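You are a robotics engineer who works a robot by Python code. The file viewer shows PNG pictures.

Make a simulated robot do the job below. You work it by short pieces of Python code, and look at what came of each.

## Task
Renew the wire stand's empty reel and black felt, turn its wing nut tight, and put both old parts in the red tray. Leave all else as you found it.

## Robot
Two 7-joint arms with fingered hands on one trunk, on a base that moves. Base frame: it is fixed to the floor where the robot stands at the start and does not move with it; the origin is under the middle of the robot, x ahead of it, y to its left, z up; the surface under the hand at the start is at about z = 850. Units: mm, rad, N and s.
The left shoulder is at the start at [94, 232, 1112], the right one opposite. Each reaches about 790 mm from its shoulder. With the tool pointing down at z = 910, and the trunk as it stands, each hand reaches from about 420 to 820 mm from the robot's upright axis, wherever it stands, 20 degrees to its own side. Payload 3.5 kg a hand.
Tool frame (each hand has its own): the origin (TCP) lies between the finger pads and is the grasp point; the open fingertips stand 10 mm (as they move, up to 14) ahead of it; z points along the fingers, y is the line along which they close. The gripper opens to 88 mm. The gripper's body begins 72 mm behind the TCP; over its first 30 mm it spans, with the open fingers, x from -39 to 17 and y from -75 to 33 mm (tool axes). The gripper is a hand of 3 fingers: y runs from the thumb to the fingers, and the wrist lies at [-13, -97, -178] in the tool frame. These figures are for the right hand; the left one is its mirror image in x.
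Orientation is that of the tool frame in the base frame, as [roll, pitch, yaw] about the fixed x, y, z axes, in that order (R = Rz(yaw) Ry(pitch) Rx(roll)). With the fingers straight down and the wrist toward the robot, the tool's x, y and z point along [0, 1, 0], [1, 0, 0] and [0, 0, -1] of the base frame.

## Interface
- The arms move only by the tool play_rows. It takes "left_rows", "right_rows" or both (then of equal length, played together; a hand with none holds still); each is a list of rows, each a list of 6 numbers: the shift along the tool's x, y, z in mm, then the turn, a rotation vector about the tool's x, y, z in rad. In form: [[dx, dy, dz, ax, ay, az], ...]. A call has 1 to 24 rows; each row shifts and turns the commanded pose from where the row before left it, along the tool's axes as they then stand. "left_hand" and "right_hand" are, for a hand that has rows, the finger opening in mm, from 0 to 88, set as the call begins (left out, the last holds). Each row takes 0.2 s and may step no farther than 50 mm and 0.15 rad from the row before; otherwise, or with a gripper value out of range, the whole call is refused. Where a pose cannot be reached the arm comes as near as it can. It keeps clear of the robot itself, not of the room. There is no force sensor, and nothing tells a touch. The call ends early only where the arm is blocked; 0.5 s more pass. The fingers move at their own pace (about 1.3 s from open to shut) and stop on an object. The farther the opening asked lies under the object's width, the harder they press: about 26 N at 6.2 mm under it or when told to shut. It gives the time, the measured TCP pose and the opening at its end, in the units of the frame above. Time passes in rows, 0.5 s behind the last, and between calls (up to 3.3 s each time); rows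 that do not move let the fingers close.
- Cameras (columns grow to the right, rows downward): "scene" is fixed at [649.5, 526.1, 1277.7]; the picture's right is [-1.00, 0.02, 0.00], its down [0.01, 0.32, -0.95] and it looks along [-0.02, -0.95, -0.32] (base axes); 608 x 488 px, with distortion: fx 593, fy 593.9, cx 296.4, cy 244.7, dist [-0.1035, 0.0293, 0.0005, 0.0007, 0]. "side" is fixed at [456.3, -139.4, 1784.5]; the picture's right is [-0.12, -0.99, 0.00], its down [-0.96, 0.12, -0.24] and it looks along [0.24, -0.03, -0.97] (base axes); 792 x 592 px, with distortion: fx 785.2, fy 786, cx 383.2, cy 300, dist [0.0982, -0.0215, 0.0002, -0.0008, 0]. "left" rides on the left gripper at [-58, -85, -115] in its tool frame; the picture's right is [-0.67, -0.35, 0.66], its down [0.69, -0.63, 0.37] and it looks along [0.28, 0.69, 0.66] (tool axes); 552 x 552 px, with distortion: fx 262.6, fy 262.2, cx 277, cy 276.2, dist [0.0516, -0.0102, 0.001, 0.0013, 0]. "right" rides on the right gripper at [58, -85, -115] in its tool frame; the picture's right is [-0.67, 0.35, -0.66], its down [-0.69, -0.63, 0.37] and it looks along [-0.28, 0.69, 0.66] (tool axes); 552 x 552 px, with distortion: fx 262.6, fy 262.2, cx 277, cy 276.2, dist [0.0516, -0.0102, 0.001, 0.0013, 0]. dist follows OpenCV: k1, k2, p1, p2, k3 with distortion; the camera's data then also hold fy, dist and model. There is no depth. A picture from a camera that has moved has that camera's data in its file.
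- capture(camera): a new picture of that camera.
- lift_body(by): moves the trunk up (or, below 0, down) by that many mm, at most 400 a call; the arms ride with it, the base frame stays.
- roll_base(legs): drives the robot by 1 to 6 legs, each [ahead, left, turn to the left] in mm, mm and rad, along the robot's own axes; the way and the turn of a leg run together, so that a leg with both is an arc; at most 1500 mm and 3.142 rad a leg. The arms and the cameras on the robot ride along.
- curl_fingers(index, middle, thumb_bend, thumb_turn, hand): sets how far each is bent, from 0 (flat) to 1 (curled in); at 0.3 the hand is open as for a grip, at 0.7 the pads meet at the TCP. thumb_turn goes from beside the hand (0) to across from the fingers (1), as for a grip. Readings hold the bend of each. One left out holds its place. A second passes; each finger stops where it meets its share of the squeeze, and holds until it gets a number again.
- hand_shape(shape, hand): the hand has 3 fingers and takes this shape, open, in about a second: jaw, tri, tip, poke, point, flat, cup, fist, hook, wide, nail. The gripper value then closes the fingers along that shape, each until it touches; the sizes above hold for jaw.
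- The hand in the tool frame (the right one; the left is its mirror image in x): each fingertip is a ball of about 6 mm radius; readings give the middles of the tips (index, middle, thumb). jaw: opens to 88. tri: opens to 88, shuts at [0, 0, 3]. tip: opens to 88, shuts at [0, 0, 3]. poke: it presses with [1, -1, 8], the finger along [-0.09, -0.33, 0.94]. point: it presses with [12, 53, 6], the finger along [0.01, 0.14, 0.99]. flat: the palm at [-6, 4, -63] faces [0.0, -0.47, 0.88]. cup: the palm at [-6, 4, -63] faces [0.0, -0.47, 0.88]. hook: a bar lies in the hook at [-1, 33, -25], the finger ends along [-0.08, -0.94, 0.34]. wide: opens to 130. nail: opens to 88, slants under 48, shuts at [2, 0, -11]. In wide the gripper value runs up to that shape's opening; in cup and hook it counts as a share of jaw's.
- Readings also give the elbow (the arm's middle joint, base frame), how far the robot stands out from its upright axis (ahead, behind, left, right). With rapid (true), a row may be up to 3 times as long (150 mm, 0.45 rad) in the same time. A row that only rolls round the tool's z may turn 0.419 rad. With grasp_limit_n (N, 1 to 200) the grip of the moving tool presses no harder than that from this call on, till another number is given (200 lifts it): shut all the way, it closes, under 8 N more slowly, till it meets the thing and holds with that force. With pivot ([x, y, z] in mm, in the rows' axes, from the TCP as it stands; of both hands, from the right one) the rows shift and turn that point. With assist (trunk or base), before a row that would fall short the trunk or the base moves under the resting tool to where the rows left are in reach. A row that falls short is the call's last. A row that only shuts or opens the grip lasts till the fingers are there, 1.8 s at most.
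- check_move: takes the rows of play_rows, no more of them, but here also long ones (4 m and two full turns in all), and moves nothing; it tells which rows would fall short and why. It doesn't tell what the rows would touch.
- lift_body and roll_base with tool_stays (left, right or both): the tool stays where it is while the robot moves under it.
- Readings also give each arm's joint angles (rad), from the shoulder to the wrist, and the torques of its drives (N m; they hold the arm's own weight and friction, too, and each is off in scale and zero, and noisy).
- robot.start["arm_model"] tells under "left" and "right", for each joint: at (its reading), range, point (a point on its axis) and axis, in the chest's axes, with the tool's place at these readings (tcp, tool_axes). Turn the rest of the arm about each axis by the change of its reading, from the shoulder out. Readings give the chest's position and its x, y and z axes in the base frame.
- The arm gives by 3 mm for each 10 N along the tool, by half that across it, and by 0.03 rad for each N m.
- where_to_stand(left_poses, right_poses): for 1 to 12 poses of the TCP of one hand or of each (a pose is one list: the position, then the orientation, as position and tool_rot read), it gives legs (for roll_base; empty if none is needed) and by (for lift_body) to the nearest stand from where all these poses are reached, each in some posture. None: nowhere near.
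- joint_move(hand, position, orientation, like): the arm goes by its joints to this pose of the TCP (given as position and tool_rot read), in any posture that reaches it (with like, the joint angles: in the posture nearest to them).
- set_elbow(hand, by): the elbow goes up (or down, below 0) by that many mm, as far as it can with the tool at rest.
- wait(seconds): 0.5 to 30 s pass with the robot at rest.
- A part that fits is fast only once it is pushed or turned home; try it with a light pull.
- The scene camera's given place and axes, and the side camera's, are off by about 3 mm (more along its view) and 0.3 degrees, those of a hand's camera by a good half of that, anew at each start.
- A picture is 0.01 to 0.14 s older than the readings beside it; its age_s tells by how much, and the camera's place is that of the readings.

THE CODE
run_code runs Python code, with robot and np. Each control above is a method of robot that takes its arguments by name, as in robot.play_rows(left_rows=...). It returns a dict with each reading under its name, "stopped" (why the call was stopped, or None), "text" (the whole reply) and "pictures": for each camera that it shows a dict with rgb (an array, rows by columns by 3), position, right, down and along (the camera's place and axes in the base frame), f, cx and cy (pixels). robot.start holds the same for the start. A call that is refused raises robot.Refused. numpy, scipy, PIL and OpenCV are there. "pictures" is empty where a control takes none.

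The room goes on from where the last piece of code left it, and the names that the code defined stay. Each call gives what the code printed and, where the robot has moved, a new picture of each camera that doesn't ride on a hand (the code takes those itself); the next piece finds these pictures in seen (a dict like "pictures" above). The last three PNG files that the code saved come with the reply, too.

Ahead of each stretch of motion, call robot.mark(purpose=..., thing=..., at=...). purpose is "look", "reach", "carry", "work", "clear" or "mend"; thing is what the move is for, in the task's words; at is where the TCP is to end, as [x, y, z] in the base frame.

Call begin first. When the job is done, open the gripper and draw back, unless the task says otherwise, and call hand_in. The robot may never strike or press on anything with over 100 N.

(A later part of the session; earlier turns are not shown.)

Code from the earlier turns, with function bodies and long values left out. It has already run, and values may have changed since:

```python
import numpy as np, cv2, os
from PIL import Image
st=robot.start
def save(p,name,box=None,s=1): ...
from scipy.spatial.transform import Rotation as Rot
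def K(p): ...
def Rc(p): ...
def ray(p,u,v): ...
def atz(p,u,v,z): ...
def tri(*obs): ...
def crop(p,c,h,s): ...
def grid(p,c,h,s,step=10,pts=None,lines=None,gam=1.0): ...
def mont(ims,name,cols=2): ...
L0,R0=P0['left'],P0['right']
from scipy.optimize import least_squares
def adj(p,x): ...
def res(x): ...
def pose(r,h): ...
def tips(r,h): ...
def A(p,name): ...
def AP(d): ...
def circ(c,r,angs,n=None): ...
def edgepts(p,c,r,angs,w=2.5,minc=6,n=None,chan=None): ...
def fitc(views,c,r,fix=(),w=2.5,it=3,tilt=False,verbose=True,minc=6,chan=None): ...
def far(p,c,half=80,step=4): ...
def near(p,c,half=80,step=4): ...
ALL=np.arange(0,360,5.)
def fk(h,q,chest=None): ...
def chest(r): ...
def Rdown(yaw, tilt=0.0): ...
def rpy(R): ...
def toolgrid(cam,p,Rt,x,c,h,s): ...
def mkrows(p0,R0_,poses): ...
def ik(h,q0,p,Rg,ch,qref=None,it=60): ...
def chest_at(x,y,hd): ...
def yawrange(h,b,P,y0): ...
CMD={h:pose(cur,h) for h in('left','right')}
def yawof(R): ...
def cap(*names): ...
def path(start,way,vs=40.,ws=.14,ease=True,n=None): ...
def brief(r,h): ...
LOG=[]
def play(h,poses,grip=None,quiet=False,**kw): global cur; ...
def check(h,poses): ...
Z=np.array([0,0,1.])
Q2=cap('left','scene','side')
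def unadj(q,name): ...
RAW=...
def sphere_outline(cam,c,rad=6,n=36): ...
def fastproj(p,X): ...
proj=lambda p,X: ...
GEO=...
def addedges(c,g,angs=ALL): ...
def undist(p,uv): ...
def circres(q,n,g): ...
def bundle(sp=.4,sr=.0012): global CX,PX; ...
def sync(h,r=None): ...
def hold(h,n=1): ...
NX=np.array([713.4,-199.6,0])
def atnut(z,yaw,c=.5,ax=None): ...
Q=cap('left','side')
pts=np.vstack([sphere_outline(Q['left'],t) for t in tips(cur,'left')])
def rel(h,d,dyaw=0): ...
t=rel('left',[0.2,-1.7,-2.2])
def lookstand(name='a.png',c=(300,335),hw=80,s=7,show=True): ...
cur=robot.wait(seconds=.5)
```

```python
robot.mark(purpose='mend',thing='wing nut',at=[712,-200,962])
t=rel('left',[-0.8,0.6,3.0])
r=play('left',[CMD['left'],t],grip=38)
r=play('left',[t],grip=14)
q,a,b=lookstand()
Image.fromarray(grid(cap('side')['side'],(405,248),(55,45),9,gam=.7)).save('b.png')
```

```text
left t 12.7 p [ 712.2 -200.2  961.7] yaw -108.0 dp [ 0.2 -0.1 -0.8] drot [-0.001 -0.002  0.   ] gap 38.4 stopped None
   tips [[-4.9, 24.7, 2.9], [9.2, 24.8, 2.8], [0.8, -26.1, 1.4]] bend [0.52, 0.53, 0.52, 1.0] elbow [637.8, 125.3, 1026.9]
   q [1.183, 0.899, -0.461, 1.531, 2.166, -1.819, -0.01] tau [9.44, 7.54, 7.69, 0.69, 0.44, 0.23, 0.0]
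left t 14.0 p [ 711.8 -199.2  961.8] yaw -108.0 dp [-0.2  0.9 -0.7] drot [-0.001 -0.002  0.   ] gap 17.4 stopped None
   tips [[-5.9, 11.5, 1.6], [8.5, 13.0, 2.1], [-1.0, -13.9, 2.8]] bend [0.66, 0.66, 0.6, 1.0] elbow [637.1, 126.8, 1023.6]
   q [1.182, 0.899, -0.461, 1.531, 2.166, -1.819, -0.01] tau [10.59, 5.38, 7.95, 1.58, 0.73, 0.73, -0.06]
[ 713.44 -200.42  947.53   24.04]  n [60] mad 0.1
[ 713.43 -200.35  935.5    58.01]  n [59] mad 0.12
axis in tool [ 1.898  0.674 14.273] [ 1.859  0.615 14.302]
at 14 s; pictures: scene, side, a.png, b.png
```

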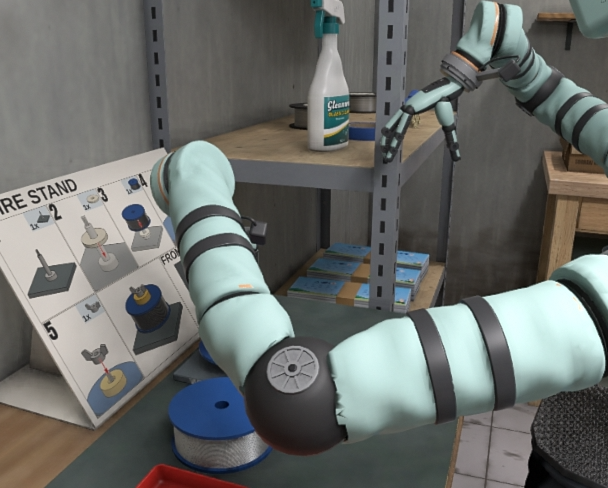

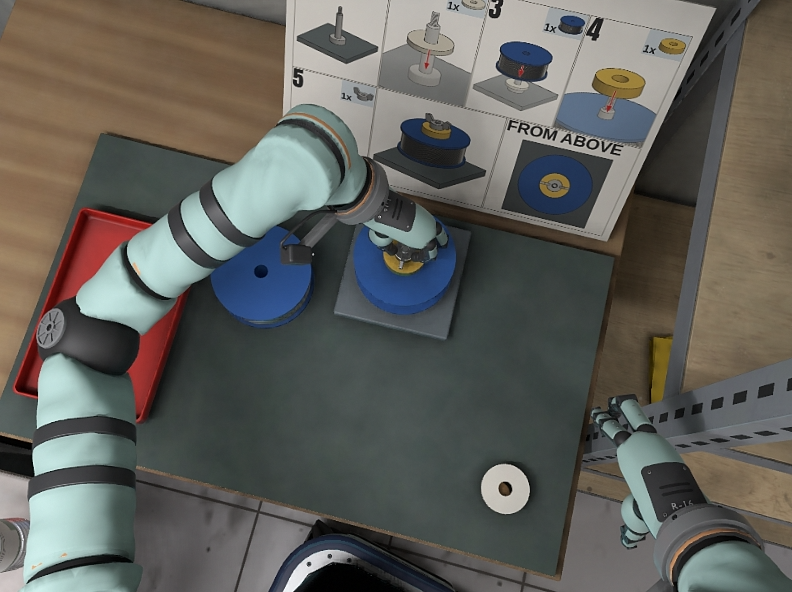

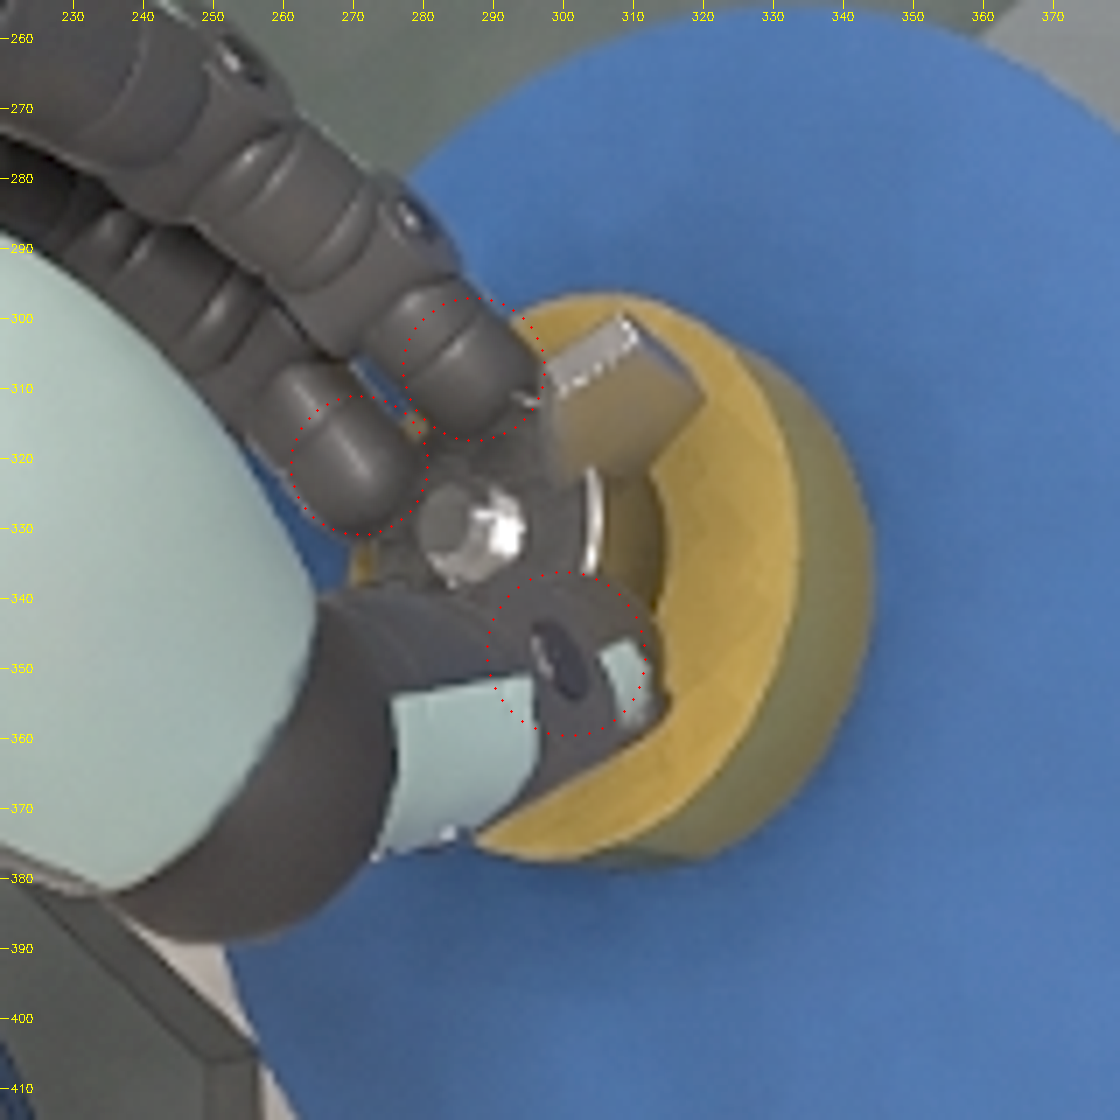

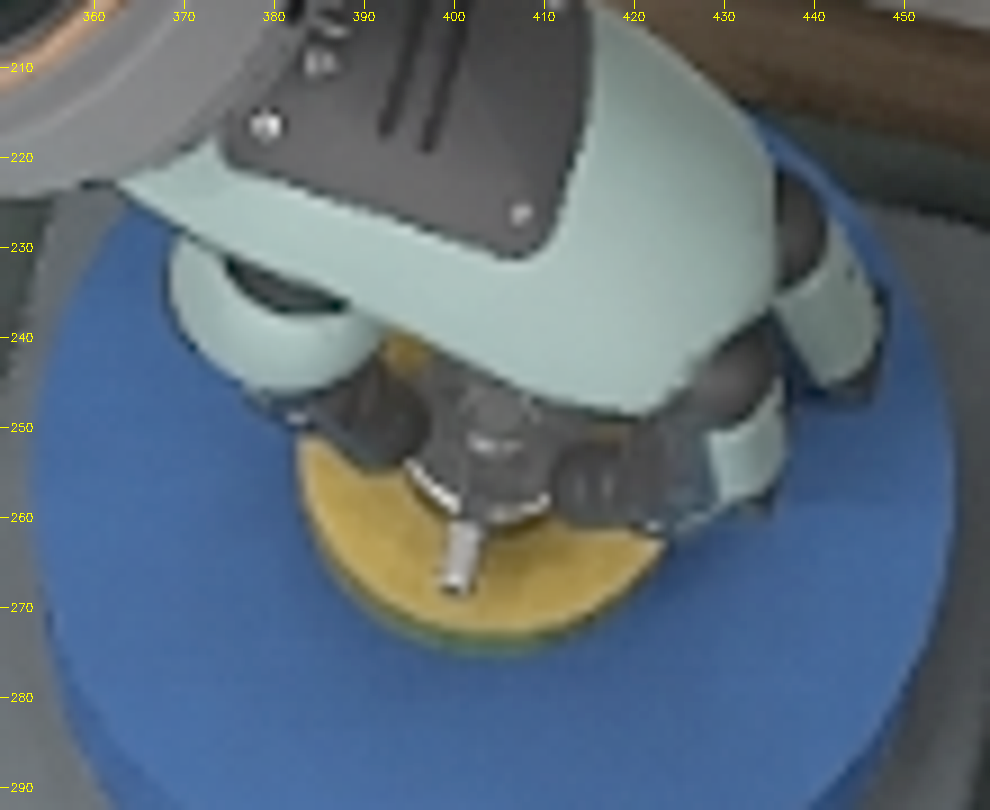

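```python
def stroke(h,ax,dyaw,dz,step=8.2,start=None,ease=True):
    """poses turning about the vertical line through ax"""
    p0,R0_=start or CMD[h]; n=int(np.ceil(abs(dyaw)/step))+(1 if ease else 0); w=np.ones(n)
    if ease and n>=3: w[0]=w[-1]=.5
    out=[]
    for f in np.cumsum(w)/w.sum():
        Rz=Rot.from_euler('z',dyaw*f,degrees=True).as_matrix(); a=np.array([ax[0],ax[1],0.])
        out.append((a+Rz@(p0-a)+dz*f*Z,Rz@R0_))
    return out
robot.mark(purpose='work',thing='wing nut',at=[713,-200,963])
AXC=np.array([713.2,-200.2,0])
r=play('left',stroke('left',AXC,70,-0.5))
q,a,b=lookstand()
Q=cap('side','scene')
mont([grid(Q['side'],(405,258),(70,70),5,gam=.7),grid(Q['scene'],(240,300),(35,35),10,gam=.7)],'b.png')
```

```text
left t 16.5 p [ 712.  -201.8  961.7] yaw -37.9 dp [-0.7 -0.5 -0.3] drot [-0.003 -0.002  0.003] gap 15.9 stopped None
   tips [[-5.4, 11.2, 2.9], [9.7, 11.3, 3.3], [0.3, -16.5, 2.5]] bend [0.66, 0.65, 0.61, 1.0] elbow [644.1, 144.1, 1053.3]
   q [1.271, 1.023, -0.723, 1.925, 1.546, -1.838, 1.524] tau [9.02, 4.66, 8.26, 0.09, -0.12, 0.35, 0.08]
[ 713.88 -198.85  948.05   24.04]  n [56] mad 0.13
[ 713.87 -198.93  936.04   58.01]  n [57] mad 0.15
axis in tool [ 3.48  -0.343 13.652] [ 3.415 -0.309 13.658]
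at 17 s; pictures: scene, side, a.png, b.png
```

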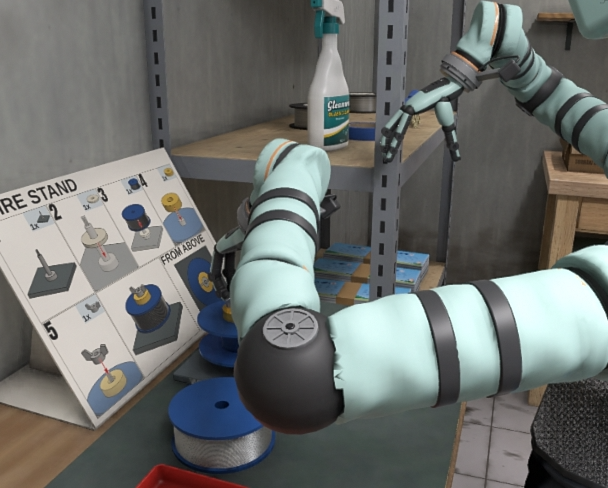

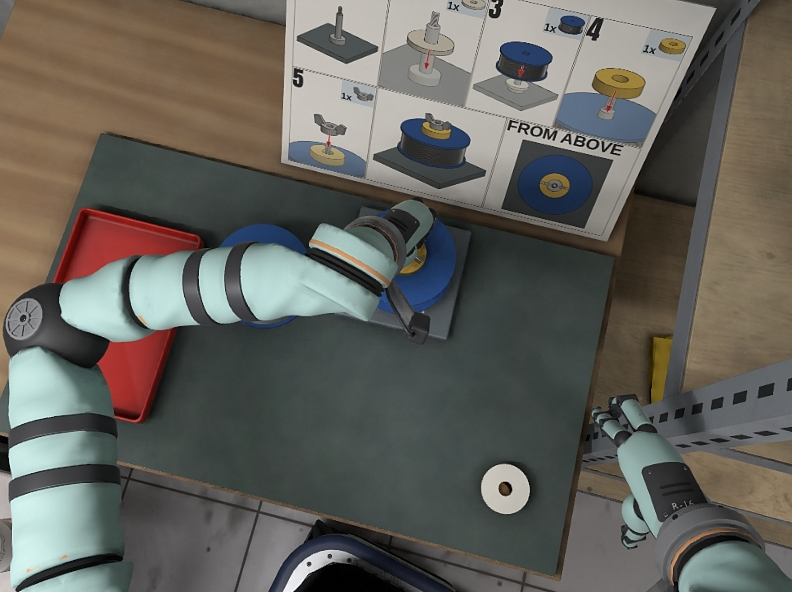

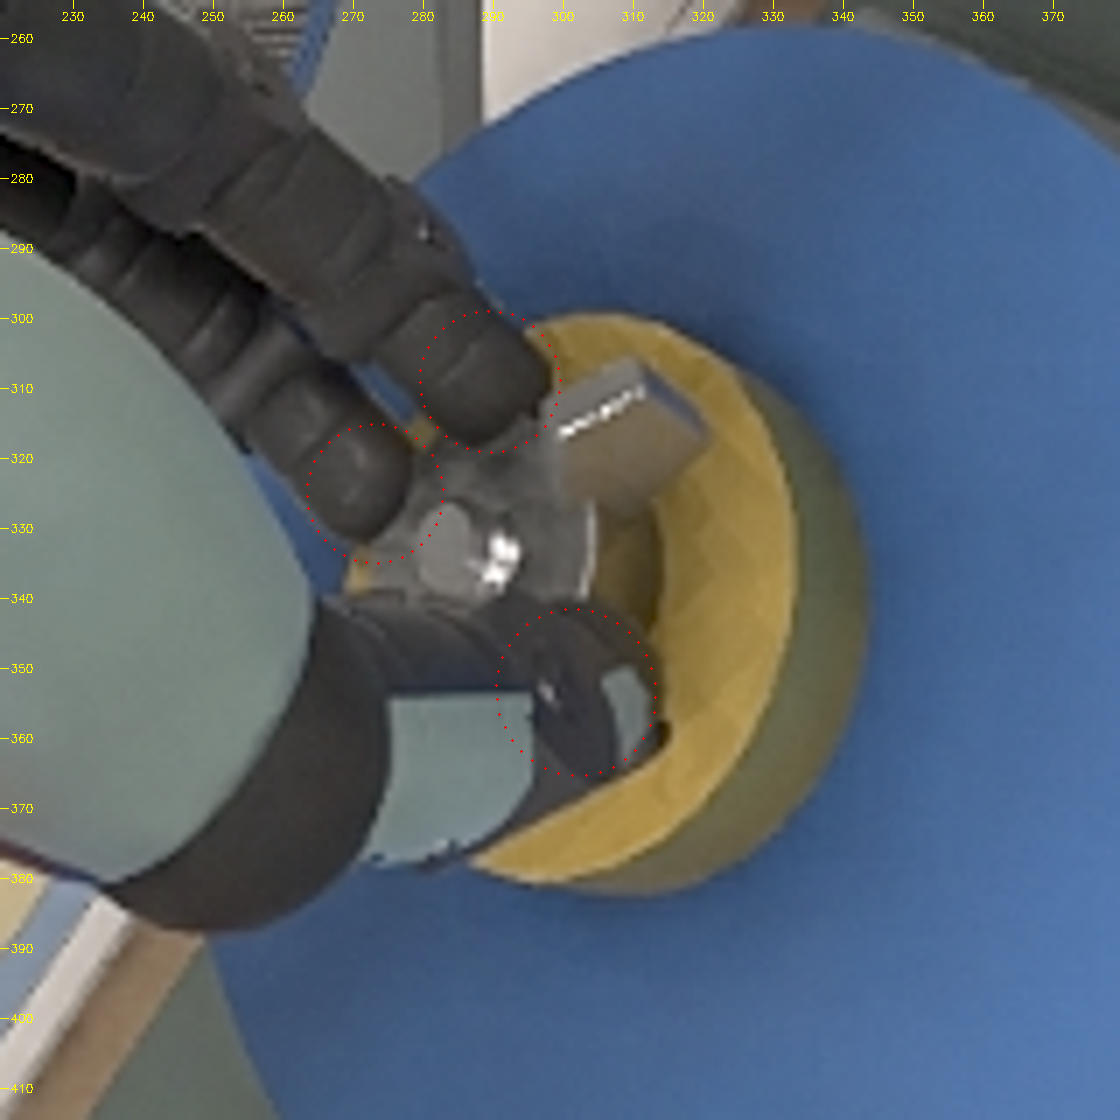

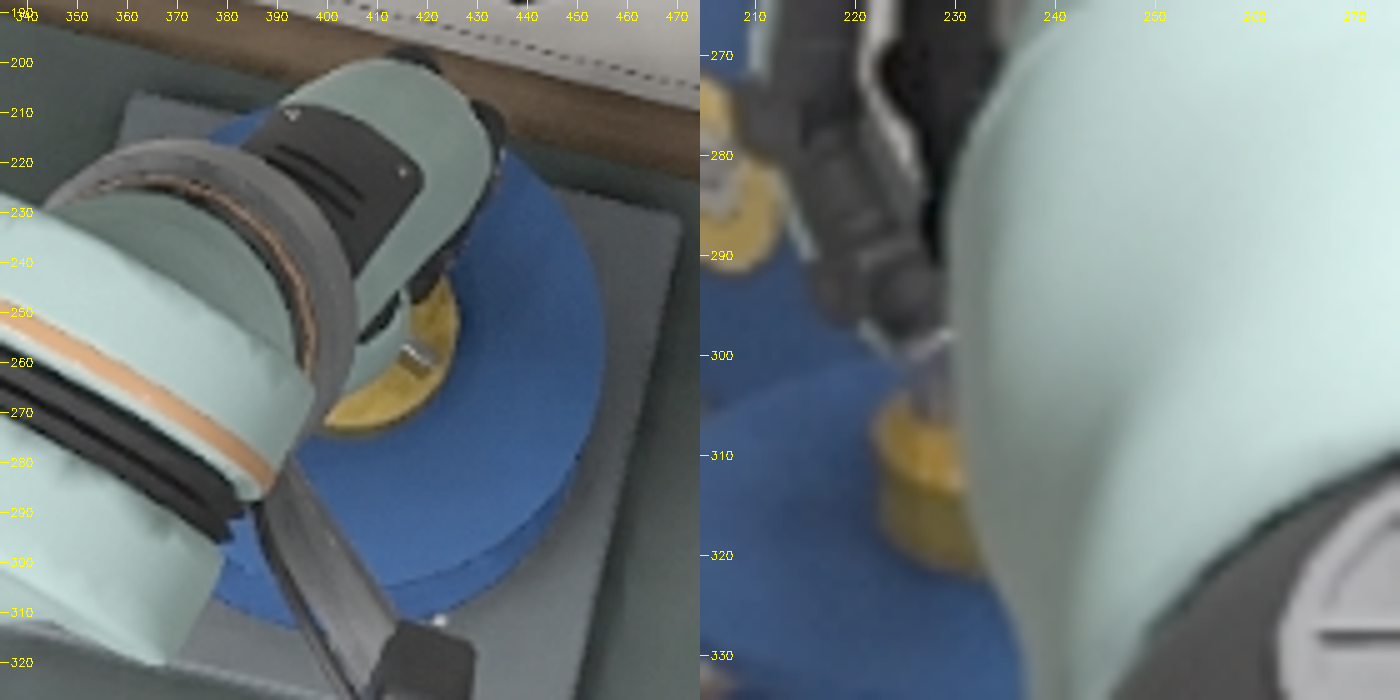

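```python
def axis_cmd(a,b,h='left'):
    p,Rt=pose(cur,h); v=Rt.T@((a[:3]+b[:3]+12*Z)/2-p); return CMD[h][0]+CMD[h][1]@v
AXC=axis_cmd(a,b); print(AXC)
AXC=np.array([714.1,-198.9,0])
ps=stroke('left',AXC,100,0.6)
ps=[(p+Rr@np.array([1.2,0,0])*min(1,(i+1)/6),Rr) for i,(p,Rr) in enumerate(ps)]
r=play('left',ps)
q,a,b=lookstand()
Q=cap('side','scene')
mont([grid(Q['side'],(405,258),(70,70),5,gam=.7),grid(Q['scene'],(240,300),(35,35),10,gam=.7)],'b.png')
```

```text
[ 714.555 -198.353  948.349]
left t 19.9 p [ 714.7 -198.3  961.9] yaw 62.3 dp [-0.9  1.  -0.7] drot [ 0.    -0.006  0.006] gap 16.6 stopped None
   tips [[-5.0, 12.3, 3.4], [8.6, 13.4, 2.7], [-0.5, -14.8, 1.7]] bend [0.65, 0.64, 0.62, 1.0] elbow [552.1, -38.8, 1271.9]
   q [2.379, 0.557, -2.368, 1.351, 2.681, -1.805, 3.032] tau [10.03, 4.59, 4.0, -2.68, 0.38, -0.06, -0.03]
[ 712.75 -198.89  948.15   24.04]  n [57] mad 0.12
[ 712.82 -198.96  936.24   58.01]  n [56] mad 0.1
axis in tool [ 1.506 -1.453 13.745] [ 1.416 -1.478 13.649]
at 20 s; pictures: scene, side, a.png, b.png
```

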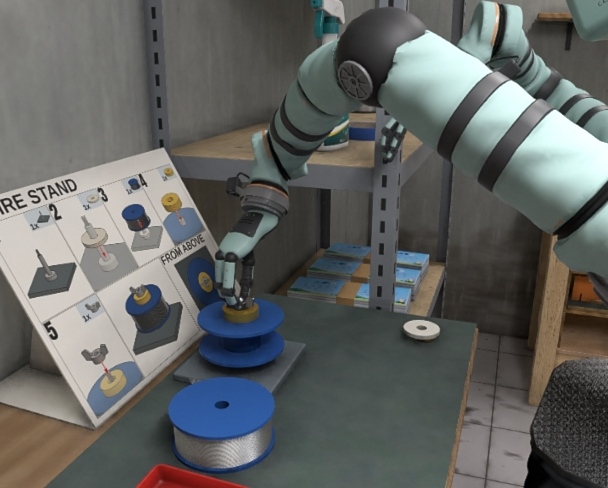

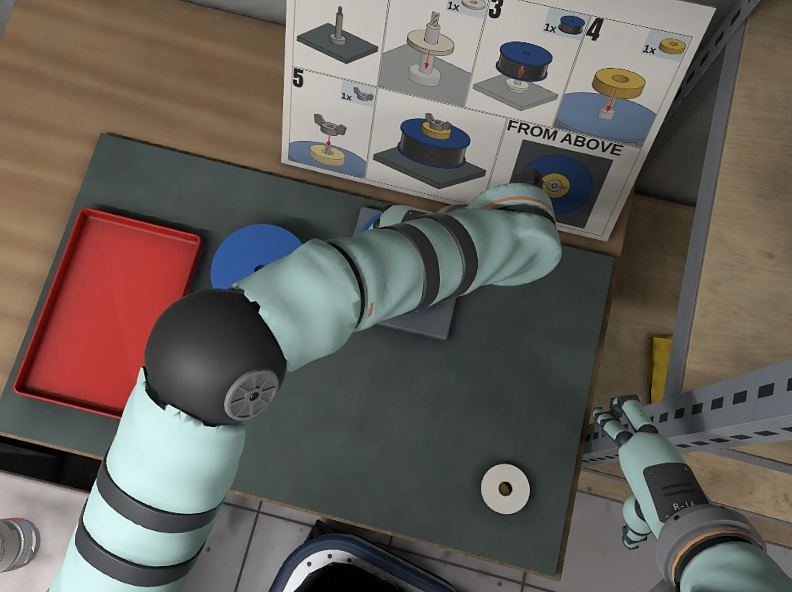

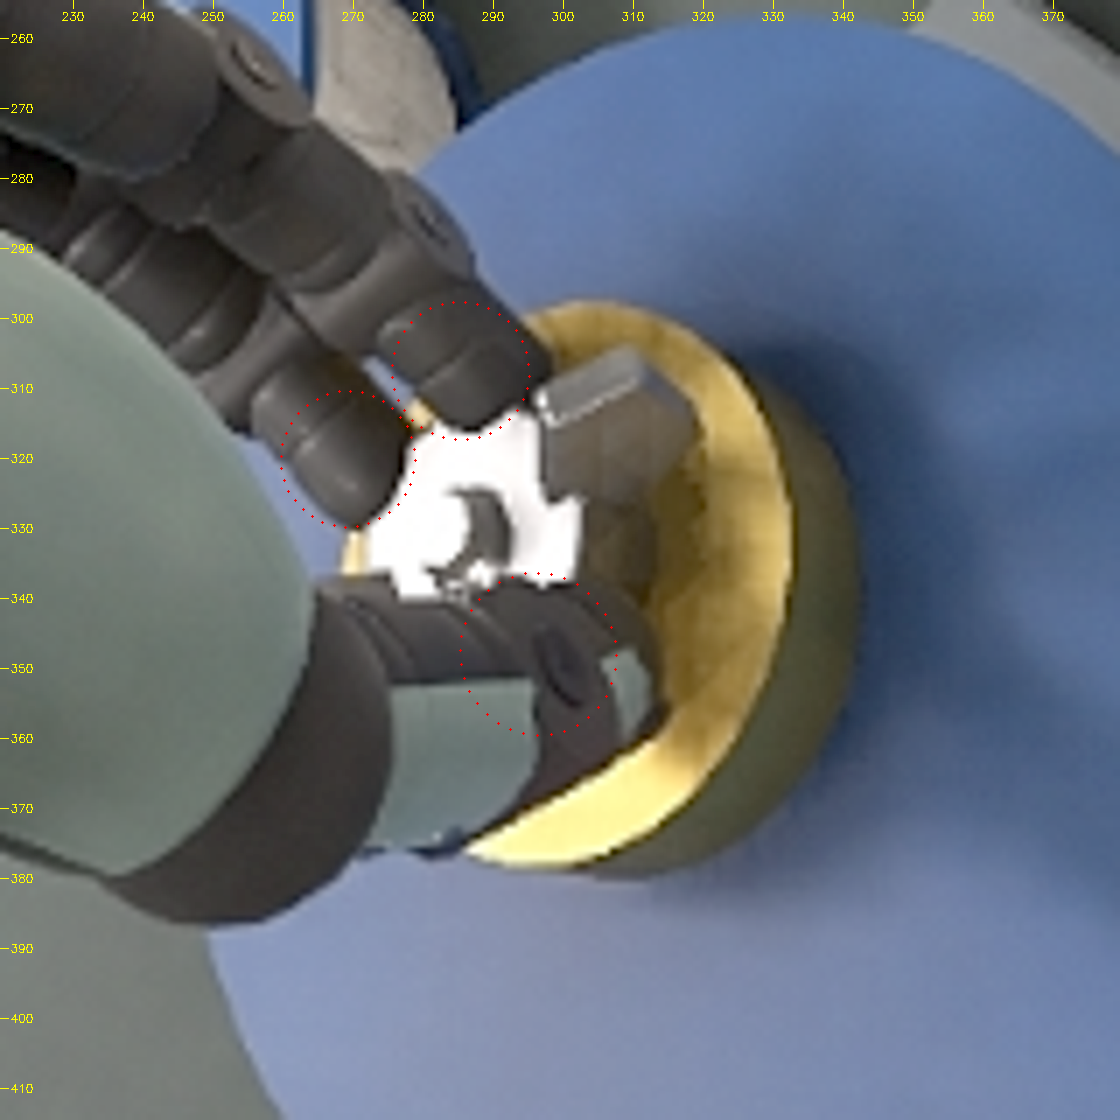

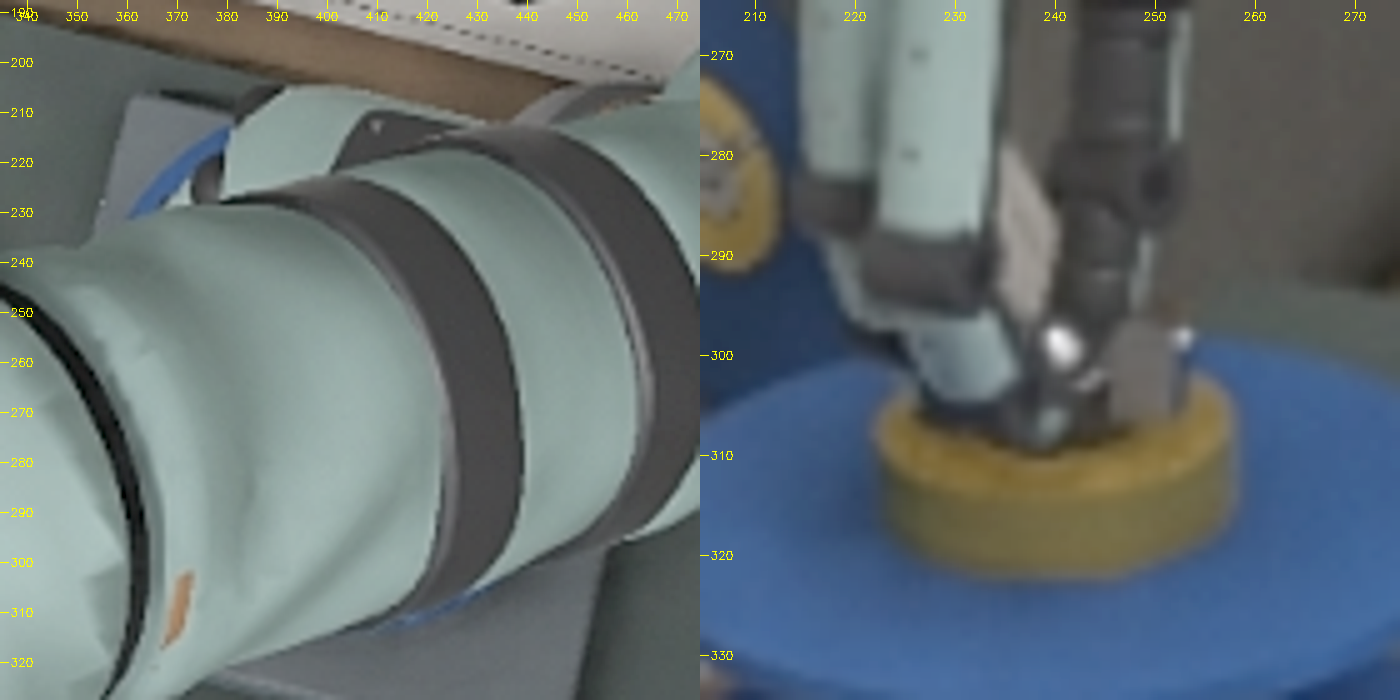

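```python
def rollposes(start,dyaw,step=18.):
    p0,R0_=start; n=int(np.ceil(abs(dyaw)/step))+1; w=np.ones(n); w[0]=w[-1]=.5
    return [(p0,R0_@Rot.from_euler('z',-dyaw*f,degrees=True).as_matrix()) for f in np.cumsum(w)/w.sum()]
def mkrows(p0,R0_,poses):
    rows=[];p=np.array(p0,float);Rr=R0_
    for q,Rq in poses:
        rows.append([*(Rr.T@(np.array(q,float)-p)),*Rot.from_matrix(Rr.T@Rq).as_rotvec()]);p=np.array(q,float);Rr=Rq
    return [[float(round(a,9)) for a in r] for r in rows]
p,Rr=CMD['left']
y0=yawof(Rr)
st0=(np.array([712.9,-199.2,962.6]),Rr)
ps=[CMD['left'],st0]+rollposes(st0,-127-y0)
r=play('left',ps,grip=58)
q,a,b=lookstand()
def nutmodel(ax,z0,w):
    pts=[circ([ax[0],ax[1],z0+9.4],11.7,np.arange(0,360,10.)),circ([ax[0],ax[1],z0],12,np.arange(0,360,10.))]
    return np.vstack(pts)
h1=fitc([(q,ALL)],(a[0],a[1],a[2]+10),12,fix=('x','y'),w=3); print('hub top over spacer',h1[2]-a[2])
q2=A(unadj(Q2['left'],'left') if False else RAW['L2'],'left'); a2=fitc([(q2,ALL)],GEO['sp'][:3],GEO['sp'][3],fix=('r',))
h2=fitc([(q2,ALL)],(a2[0],a2[1],a2[2]+9.5),12,fix=('x','y'),w=3); print('start hub top over spacer',h2[2]-a2[2])
mont([grid(q,(295,330),(40,40),8,pts=proj(q,circ(h1[:3],h1[3],ALL)),gam=.7),grid(q2,(315,338),(40,40),8,pts=proj(q2,circ(h2[:3],h2[3],ALL)),gam=.7)],'b.png')
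```

```text
left t 24.4 p [ 713.2 -198.2  961.1] yaw -127.1 dp [ 0.3  1.  -1.5] drot [-0.005 -0.003 -0.001] gap 57.0 stopped None
   tips [[-5.2, 35.2, 2.2], [9.1, 35.1, 4.0], [-1.1, -36.1, 3.0]] bend [0.44, 0.44, 0.44, 0.99] elbow [643.9, 127.8, 1150.2]
   q [1.674, 1.112, -1.351, 1.36, 2.719, -1.452, -0.735] tau [10.34, 5.88, 7.88, -0.73, 0.47, 0.23, 0.03]
[ 713.25 -200.81  949.4    24.04]  n [64] mad 0.09
[ 713.18 -200.68  937.6    58.01]  n [57] mad 0.16
axis in tool [ 1.558  2.011 11.717] [ 1.423  1.951 11.51 ]
[ 713.25 -200.81  960.13   11.63]  n [62] mad 0.32
hub top over spacer 10.728924407840282
[ 713.46 -199.79  948.26   24.04]  n [63] mad 0.07
[ 713.46 -199.79  958.01   12.04]  n [65] mad 0.18
start hub top over spacer 9.74223942244339
at 24 s; pictures: scene, side, a.png, b.png
```

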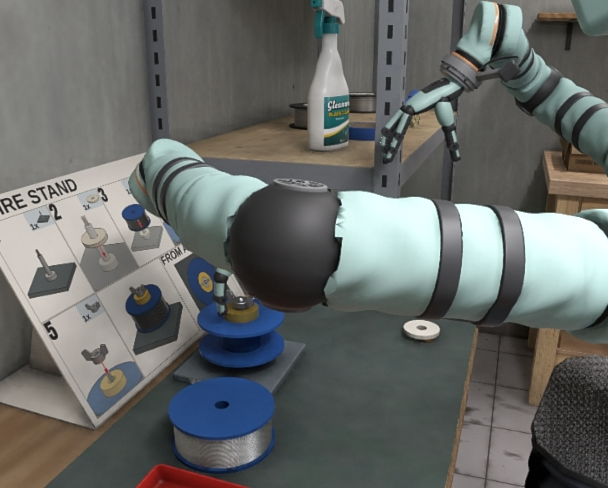

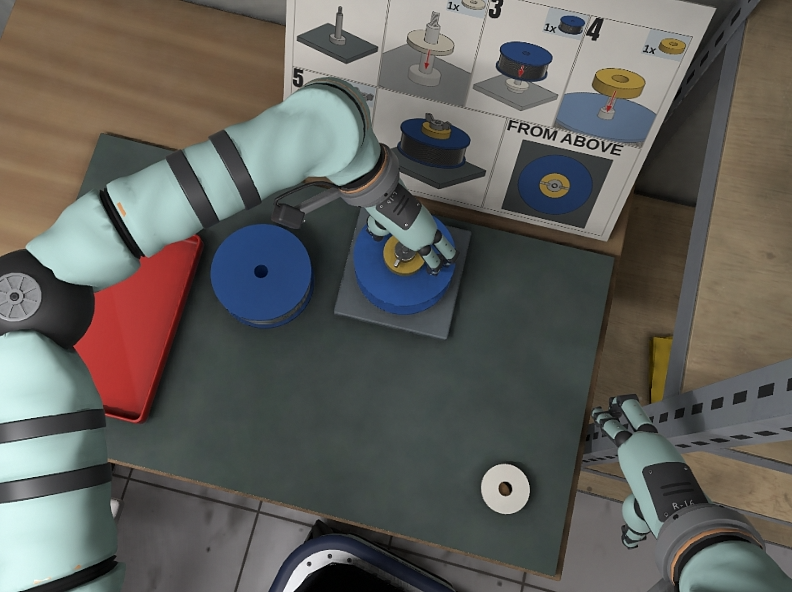

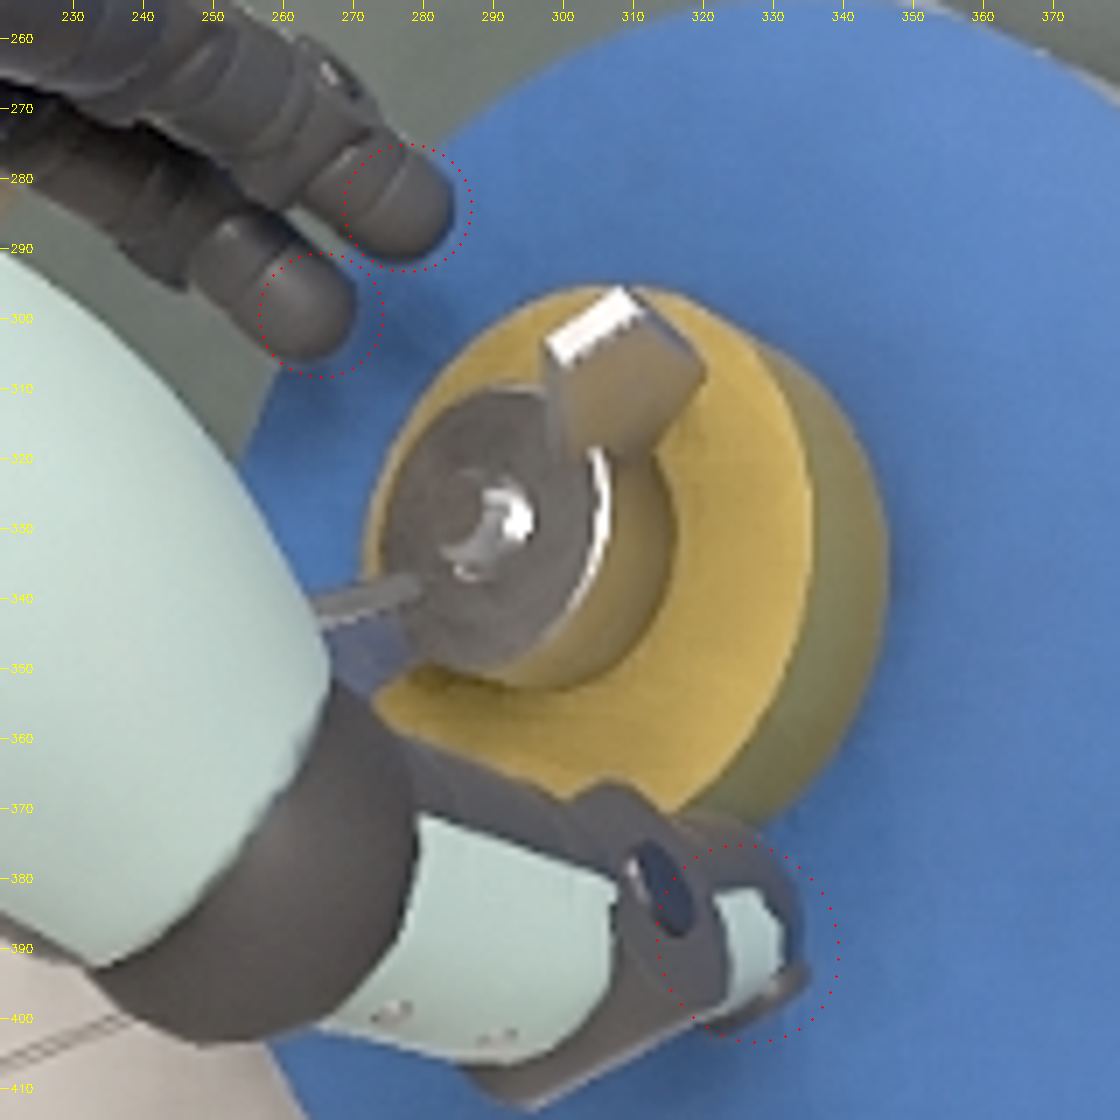

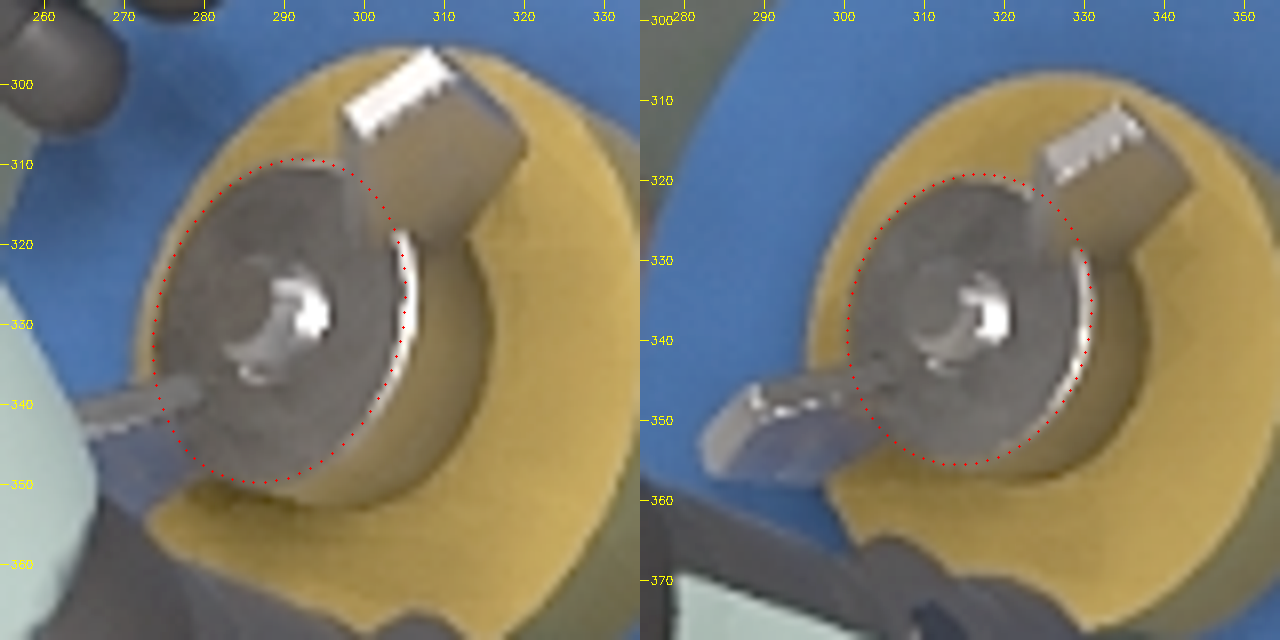

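```python
for nm,pic,rd,h in (('L0',L0,st,'left'),('R0',R0,st,'right'),('L2',RAW['L2'],LOG[0],'left'),('now',unadj(q,'left'),cur,'left')):
    p,Rt=pose(rd,h); print(nm,Rt.T@(pic['position']-p),(Rc(pic)@Rt).ravel())
for i in range(3):
    z=robot.capture(camera='left')['pictures']['left']; print(z['position'],z['along'],z['age_s'])
print(seen['side']['age_s'], [ (l['clock'],l['left_position']) for l in LOG[-2:]])
```

```text
L0 [ -59.382  -85.615 -114.883] [-0.67  -0.35   0.654  0.686 -0.629  0.366  0.283  0.694  0.662]
R0 [  57.292  -86.577 -116.075] [-0.67   0.349 -0.656 -0.687 -0.627  0.368 -0.283  0.697  0.659]
L2 [ -58.199  -85.136 -115.119] [-0.67  -0.349  0.656  0.686 -0.629  0.366  0.285  0.695  0.66 ]
now [ -56.721  -82.889 -114.684] [-0.669 -0.349  0.656  0.687 -0.628  0.367  0.284  0.696  0.66 ]
[ 717.7  -97.2 1075.2] [-0.192 -0.73  -0.656] 0.031
[ 717.7  -97.2 1075.2] [-0.192 -0.73  -0.656] 0.031
[ 717.7  -97.2 1075.2] [-0.192 -0.73  -0.656] 0.031
0.039 [(19.9, [714.7, -198.3, 961.9]), (24.4, [713.2, -198.2, 961.1])]
at 24 s; pictures: none, as the robot has not moved
```

```python
def orth(M):
    u,s,v=np.linalg.svd(M); return u@v
MNT={'left':(np.array([-58,-85,-115.]),orth(np.array([[-0.670,-0.349,0.656],[0.686,-0.629,0.366],[0.284,0.695,0.660]]))),
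     'right':(np.array([58,-85,-115.]),orth(np.array([[-0.670,0.349,-0.656],[-0.686,-0.629,0.366],[-0.284,0.695,0.660]])))}
def hcam(h,pic=None,rd=None):
    """hand picture with its pose rebuilt from the mean of camera and TCP readings; returns cam, (p,R) of tool"""
    pic=pic or robot.capture(camera=h)['pictures'][h]; rd=rd or cur
    m,M=MNT[h]; R1=orth(Rc(pic).T@M); p1=pic['position']-R1@m; p2,R2=pose(rd,h)
    Rt=orth(R1+R2); p=(p1+p2)/2
    c=dict(pic); c['position']=p+Rt@m; c['right'],c['down'],c['along']=M@Rt.T
    return A(c,h),(p,Rt)
q,(p,Rt)=hcam('left'); print(p)
a=fitc([(q,ALL)],GEO['sp'][:3],GEO['sp'][3],fix=('r',),w=4); b=fitc([(q,ALL)],GEO['or'][:3],GEO['or'][3],fix=('r',),w=4)
print(Rt.T@(a[:3]-p),Rt.T@(b[:3]+12*Z-p))
def ext(v):
    uv=proj(q,circ(p+Rt@np.array(v),24.04,np.arange(0,360,2.))); uv2=proj(q,circ(p+Rt@np.array(v)-12*Z,24.04,np.arange(0,360,2.)))
    return np.array([uv[:,0].min(),uv[:,1].min(),uv[:,0].max(),uv2[:,0].max()])
for nm,obs in (('t9.5',(271,294.3,335.5,346.3)),('t11.3',(271.3,295.2,337.6,348.5)),('t14',(269.2,296.5,333.6,344.5)),('t16.5',(269,299.2,333.3,343.8)),('t20',(268.4,297.3,332.7,342.7)),('now',(271.3,295.2,335.4,346.3))):
    s=least_squares(lambda v:ext(v)-obs,[0,0,12.]); print(nm,s.x,s.fun)
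```

```text
[ 713.014 -199.483  961.   ]
[ 713.43 -199.59  949.41   24.04]  n [63] mad 0.09
[ 713.38 -199.42  937.64   58.01]  n [57] mad 0.12
[ 0.334 -0.215 11.596] [ 0.19  -0.317 11.357]
t9.5 [ 0.248  1.027 12.631] [-0.003  0.     0.015 -0.014]
t11.3 [-0.765 -1.796 10.513] [ 0.004 -0.    -0.022  0.02 ]
t14 [ 1.809  0.208 12.009] [ 0.001 -0.    -0.003  0.003]
t16.5 [ 3.311 -0.372 13.041] [ 0.035 -0.    -0.202  0.181]
t20 [ 2.879  0.792 12.642] [ 0.082 -0.    -0.47   0.422]
now [ 0.8    1.143 13.52 ] [-0.017  0.     0.097 -0.088]
at 24 s; pictures: none, as the robot has not moved
```

```python
def lookstand(name='a.png',c=(300,335),hw=80,s=7,show=True,hub=None):
    q,(p,Rt)=hcam('left')
    a=fitc([(q,ALL)],GEO['sp'][:3],GEO['sp'][3],fix=('r',),w=4,verbose=False); b=fitc([(q,ALL)],GEO['or'][:3],GEO['or'][3],fix=('r',),w=4,verbose=False)
    print('tcp',np.round(p,1),'dp',np.round(p-CMD['left'][0],1),'spacer',np.round(a[:3],1),'reel',np.round(b[:3],1),'in tool',np.round(Rt.T@(a[:3]-p),1),np.round(Rt.T@(b[:3]+12*Z-p),1))
    pts=None
    if hub is not None:
        h1=fitc([(q,ALL)],(a[0],a[1],a[2]+hub),11.9,fix=('x','y','r'),w=3,verbose=False); print('hub top over spacer %.2f'%(h1[2]-a[2])); pts=proj(q,circ(h1[:3],h1[3],ALL))
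    if show: Image.fromarray(grid(q,c,(hw,hw),s,pts=pts,gam=.7)).save(name)
    return q,a,b
AXC=np.array([713.6,-199.6,0])
g=atnut(963.2,-127,c=1.2,ax=AXC)
r=play('left',[g,g,g],grip=14)
r=play('left',stroke('left',AXC,180,0.8))
q,a,b=lookstand(hub=11.5)
```

```text
left t 25.6 p [ 713.3 -198.   960.7] yaw -126.8 dp [ 0.7  0.9 -2.5] drot [-0.007 -0.001  0.003] gap 20.2 stopped None
   tips [[-5.0, 13.1, 3.2], [8.8, 12.9, 2.3], [-0.5, -17.1, 1.8]] bend [0.64, 0.64, 0.6, 1.0] elbow [643.3, 127.2, 1143.1]
   q [1.649, 1.107, -1.311, 1.361, 2.695, -1.468, -0.709] tau [10.46, 5.1, 9.6, -0.11, 0.96, 0.56, -0.02]
left t 30.7 p [ 715.6 -199.2  961.6] yaw 53.2 dp [ 1.   1.1 -2.4] drot [ 0.    -0.008  0.003] gap 17.2 stopped None
   tips [[-5.8, 12.5, 2.8], [9.5, 12.8, 2.6], [-1.4, -14.5, 2.5]] bend [0.65, 0.64, 0.61, 1.0] elbow [574.0, -19.6, 1266.2]
   q [2.306, 0.654, -2.197, 1.44, 2.478, -1.85, 3.039] tau [10.98, 3.34, 6.93, -3.12, -0.24, 0.08, -0.02]
tcp [ 715.5 -199.5  960.7] dp [ 0.9  0.8 -3.3] spacer [ 714.  -197.   947.8] reel [ 714.1 -197.4  936.4] in tool [ 2.8  1.1 12.9] [ 2.5  0.8 12.3]
hub top over spacer 11.32
at 31 s; pictures: scene, side, a.png
```

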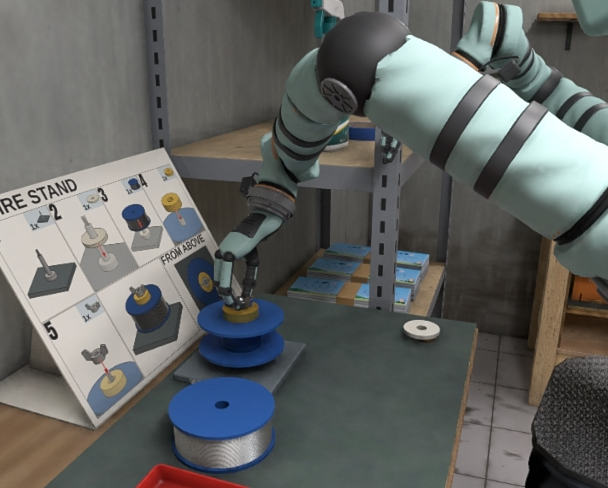

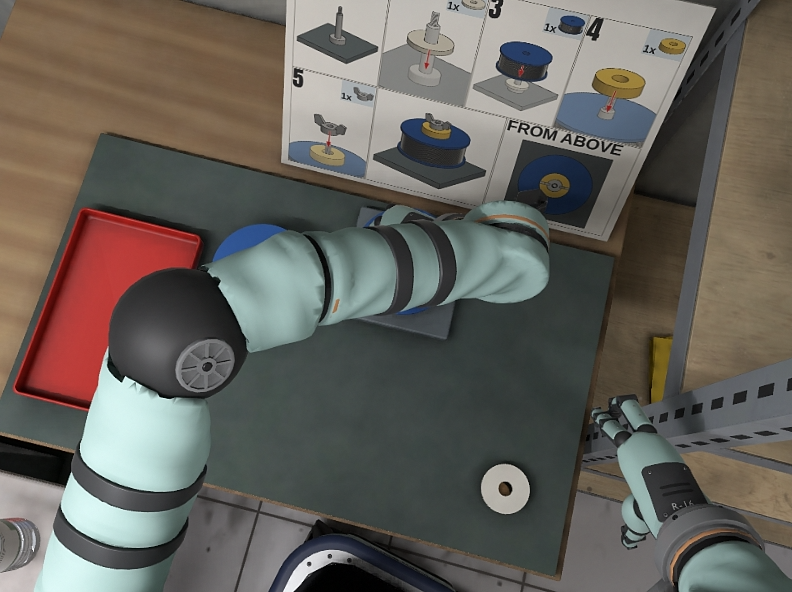

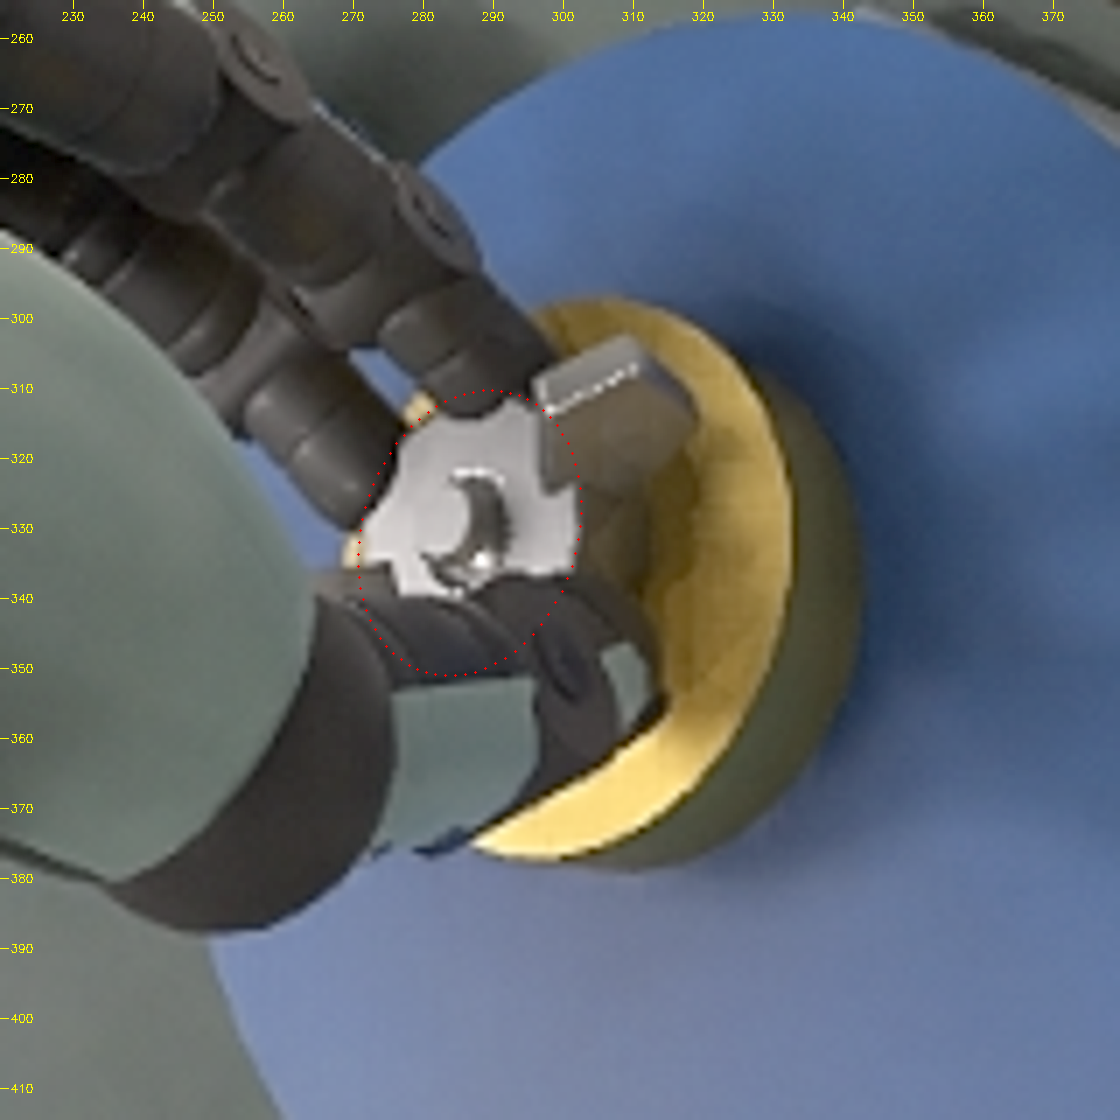

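```python
TH=np.array([-0.3,-34.6,3.0])   # thumb tip at opening 56
def spinposes(ax,a0,turns,z0,z1,yaw0,yaw1,r0=None,rad=22.,step=30.):
    n=int(round(abs(turns)*360/step)); sg=np.sign(turns); out=[]
    for i in range(1,n+1):
        a=np.radians(a0+sg*step*i); f=i/n; Rr=Rdown(yaw0+(yaw1-yaw0)*min(1,i/12))
        rr=rad if (r0 is None or i>1) else rad+(r0-rad)*.25
        tip=np.array([ax[0]+rr*np.cos(a),ax[1]+rr*np.sin(a),0]); p=tip-Rr@TH; p[2]=z0+(z1-z0)*f
        out.append((p,Rr))
    return out
AXC=np.array([713.3,-198.6,0])
p,Rr=CMD['left']
ps=[(p,Rr),(p+[0,0,1.5],Rr)]+spinposes(AXC,233,22/12,967.5,970,53,25,r0=35)
ANG=233+22*30
print(len(ps))
robot.mark(purpose='work',thing='wing nut',at=[float(x) for x in np.round(ps[-1][0])])
r=play('left',ps,grip=56)
q,a,b=lookstand(hub=13.7,hw=90,s=6)
Q=cap('side','scene')
mont([grid(Q['side'],(405,258),(70,70),5,gam=.7),grid(Q['scene'],(240,300),(35,35),10,gam=.7)],'b.png')
```

```text
24
left t 37.2 p [ 720.7 -181.5  967. ] yaw 24.9 dp [-2.  -0.5 -3. ] drot [ 0.001 -0.001 -0.002] gap 57.5 stopped None
   tips [[-5.7, 34.0, 4.4], [10.4, 33.1, 3.4], [2.5, -35.2, 2.6]] bend [0.45, 0.45, 0.43, 1.0] elbow [594.2, 51.6, 1268.7]
   q [2.288, 0.892, -2.082, 1.733, 2.053, -1.681, 2.702] tau [10.13, 3.02, 7.23, -2.4, -0.24, -0.01, 0.03]
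tcp [ 721.2 -182.2  966.7] dp [-1.5 -1.2 -3.3] spacer [ 713.5 -197.6  949.2] reel [ 713.5 -197.7  937.4] in tool [-10.7 -13.5  17.4] [-10.8 -13.6  17.3]
hub top over spacer 12.99
at 37 s; pictures: scene, side, a.png, b.png
```

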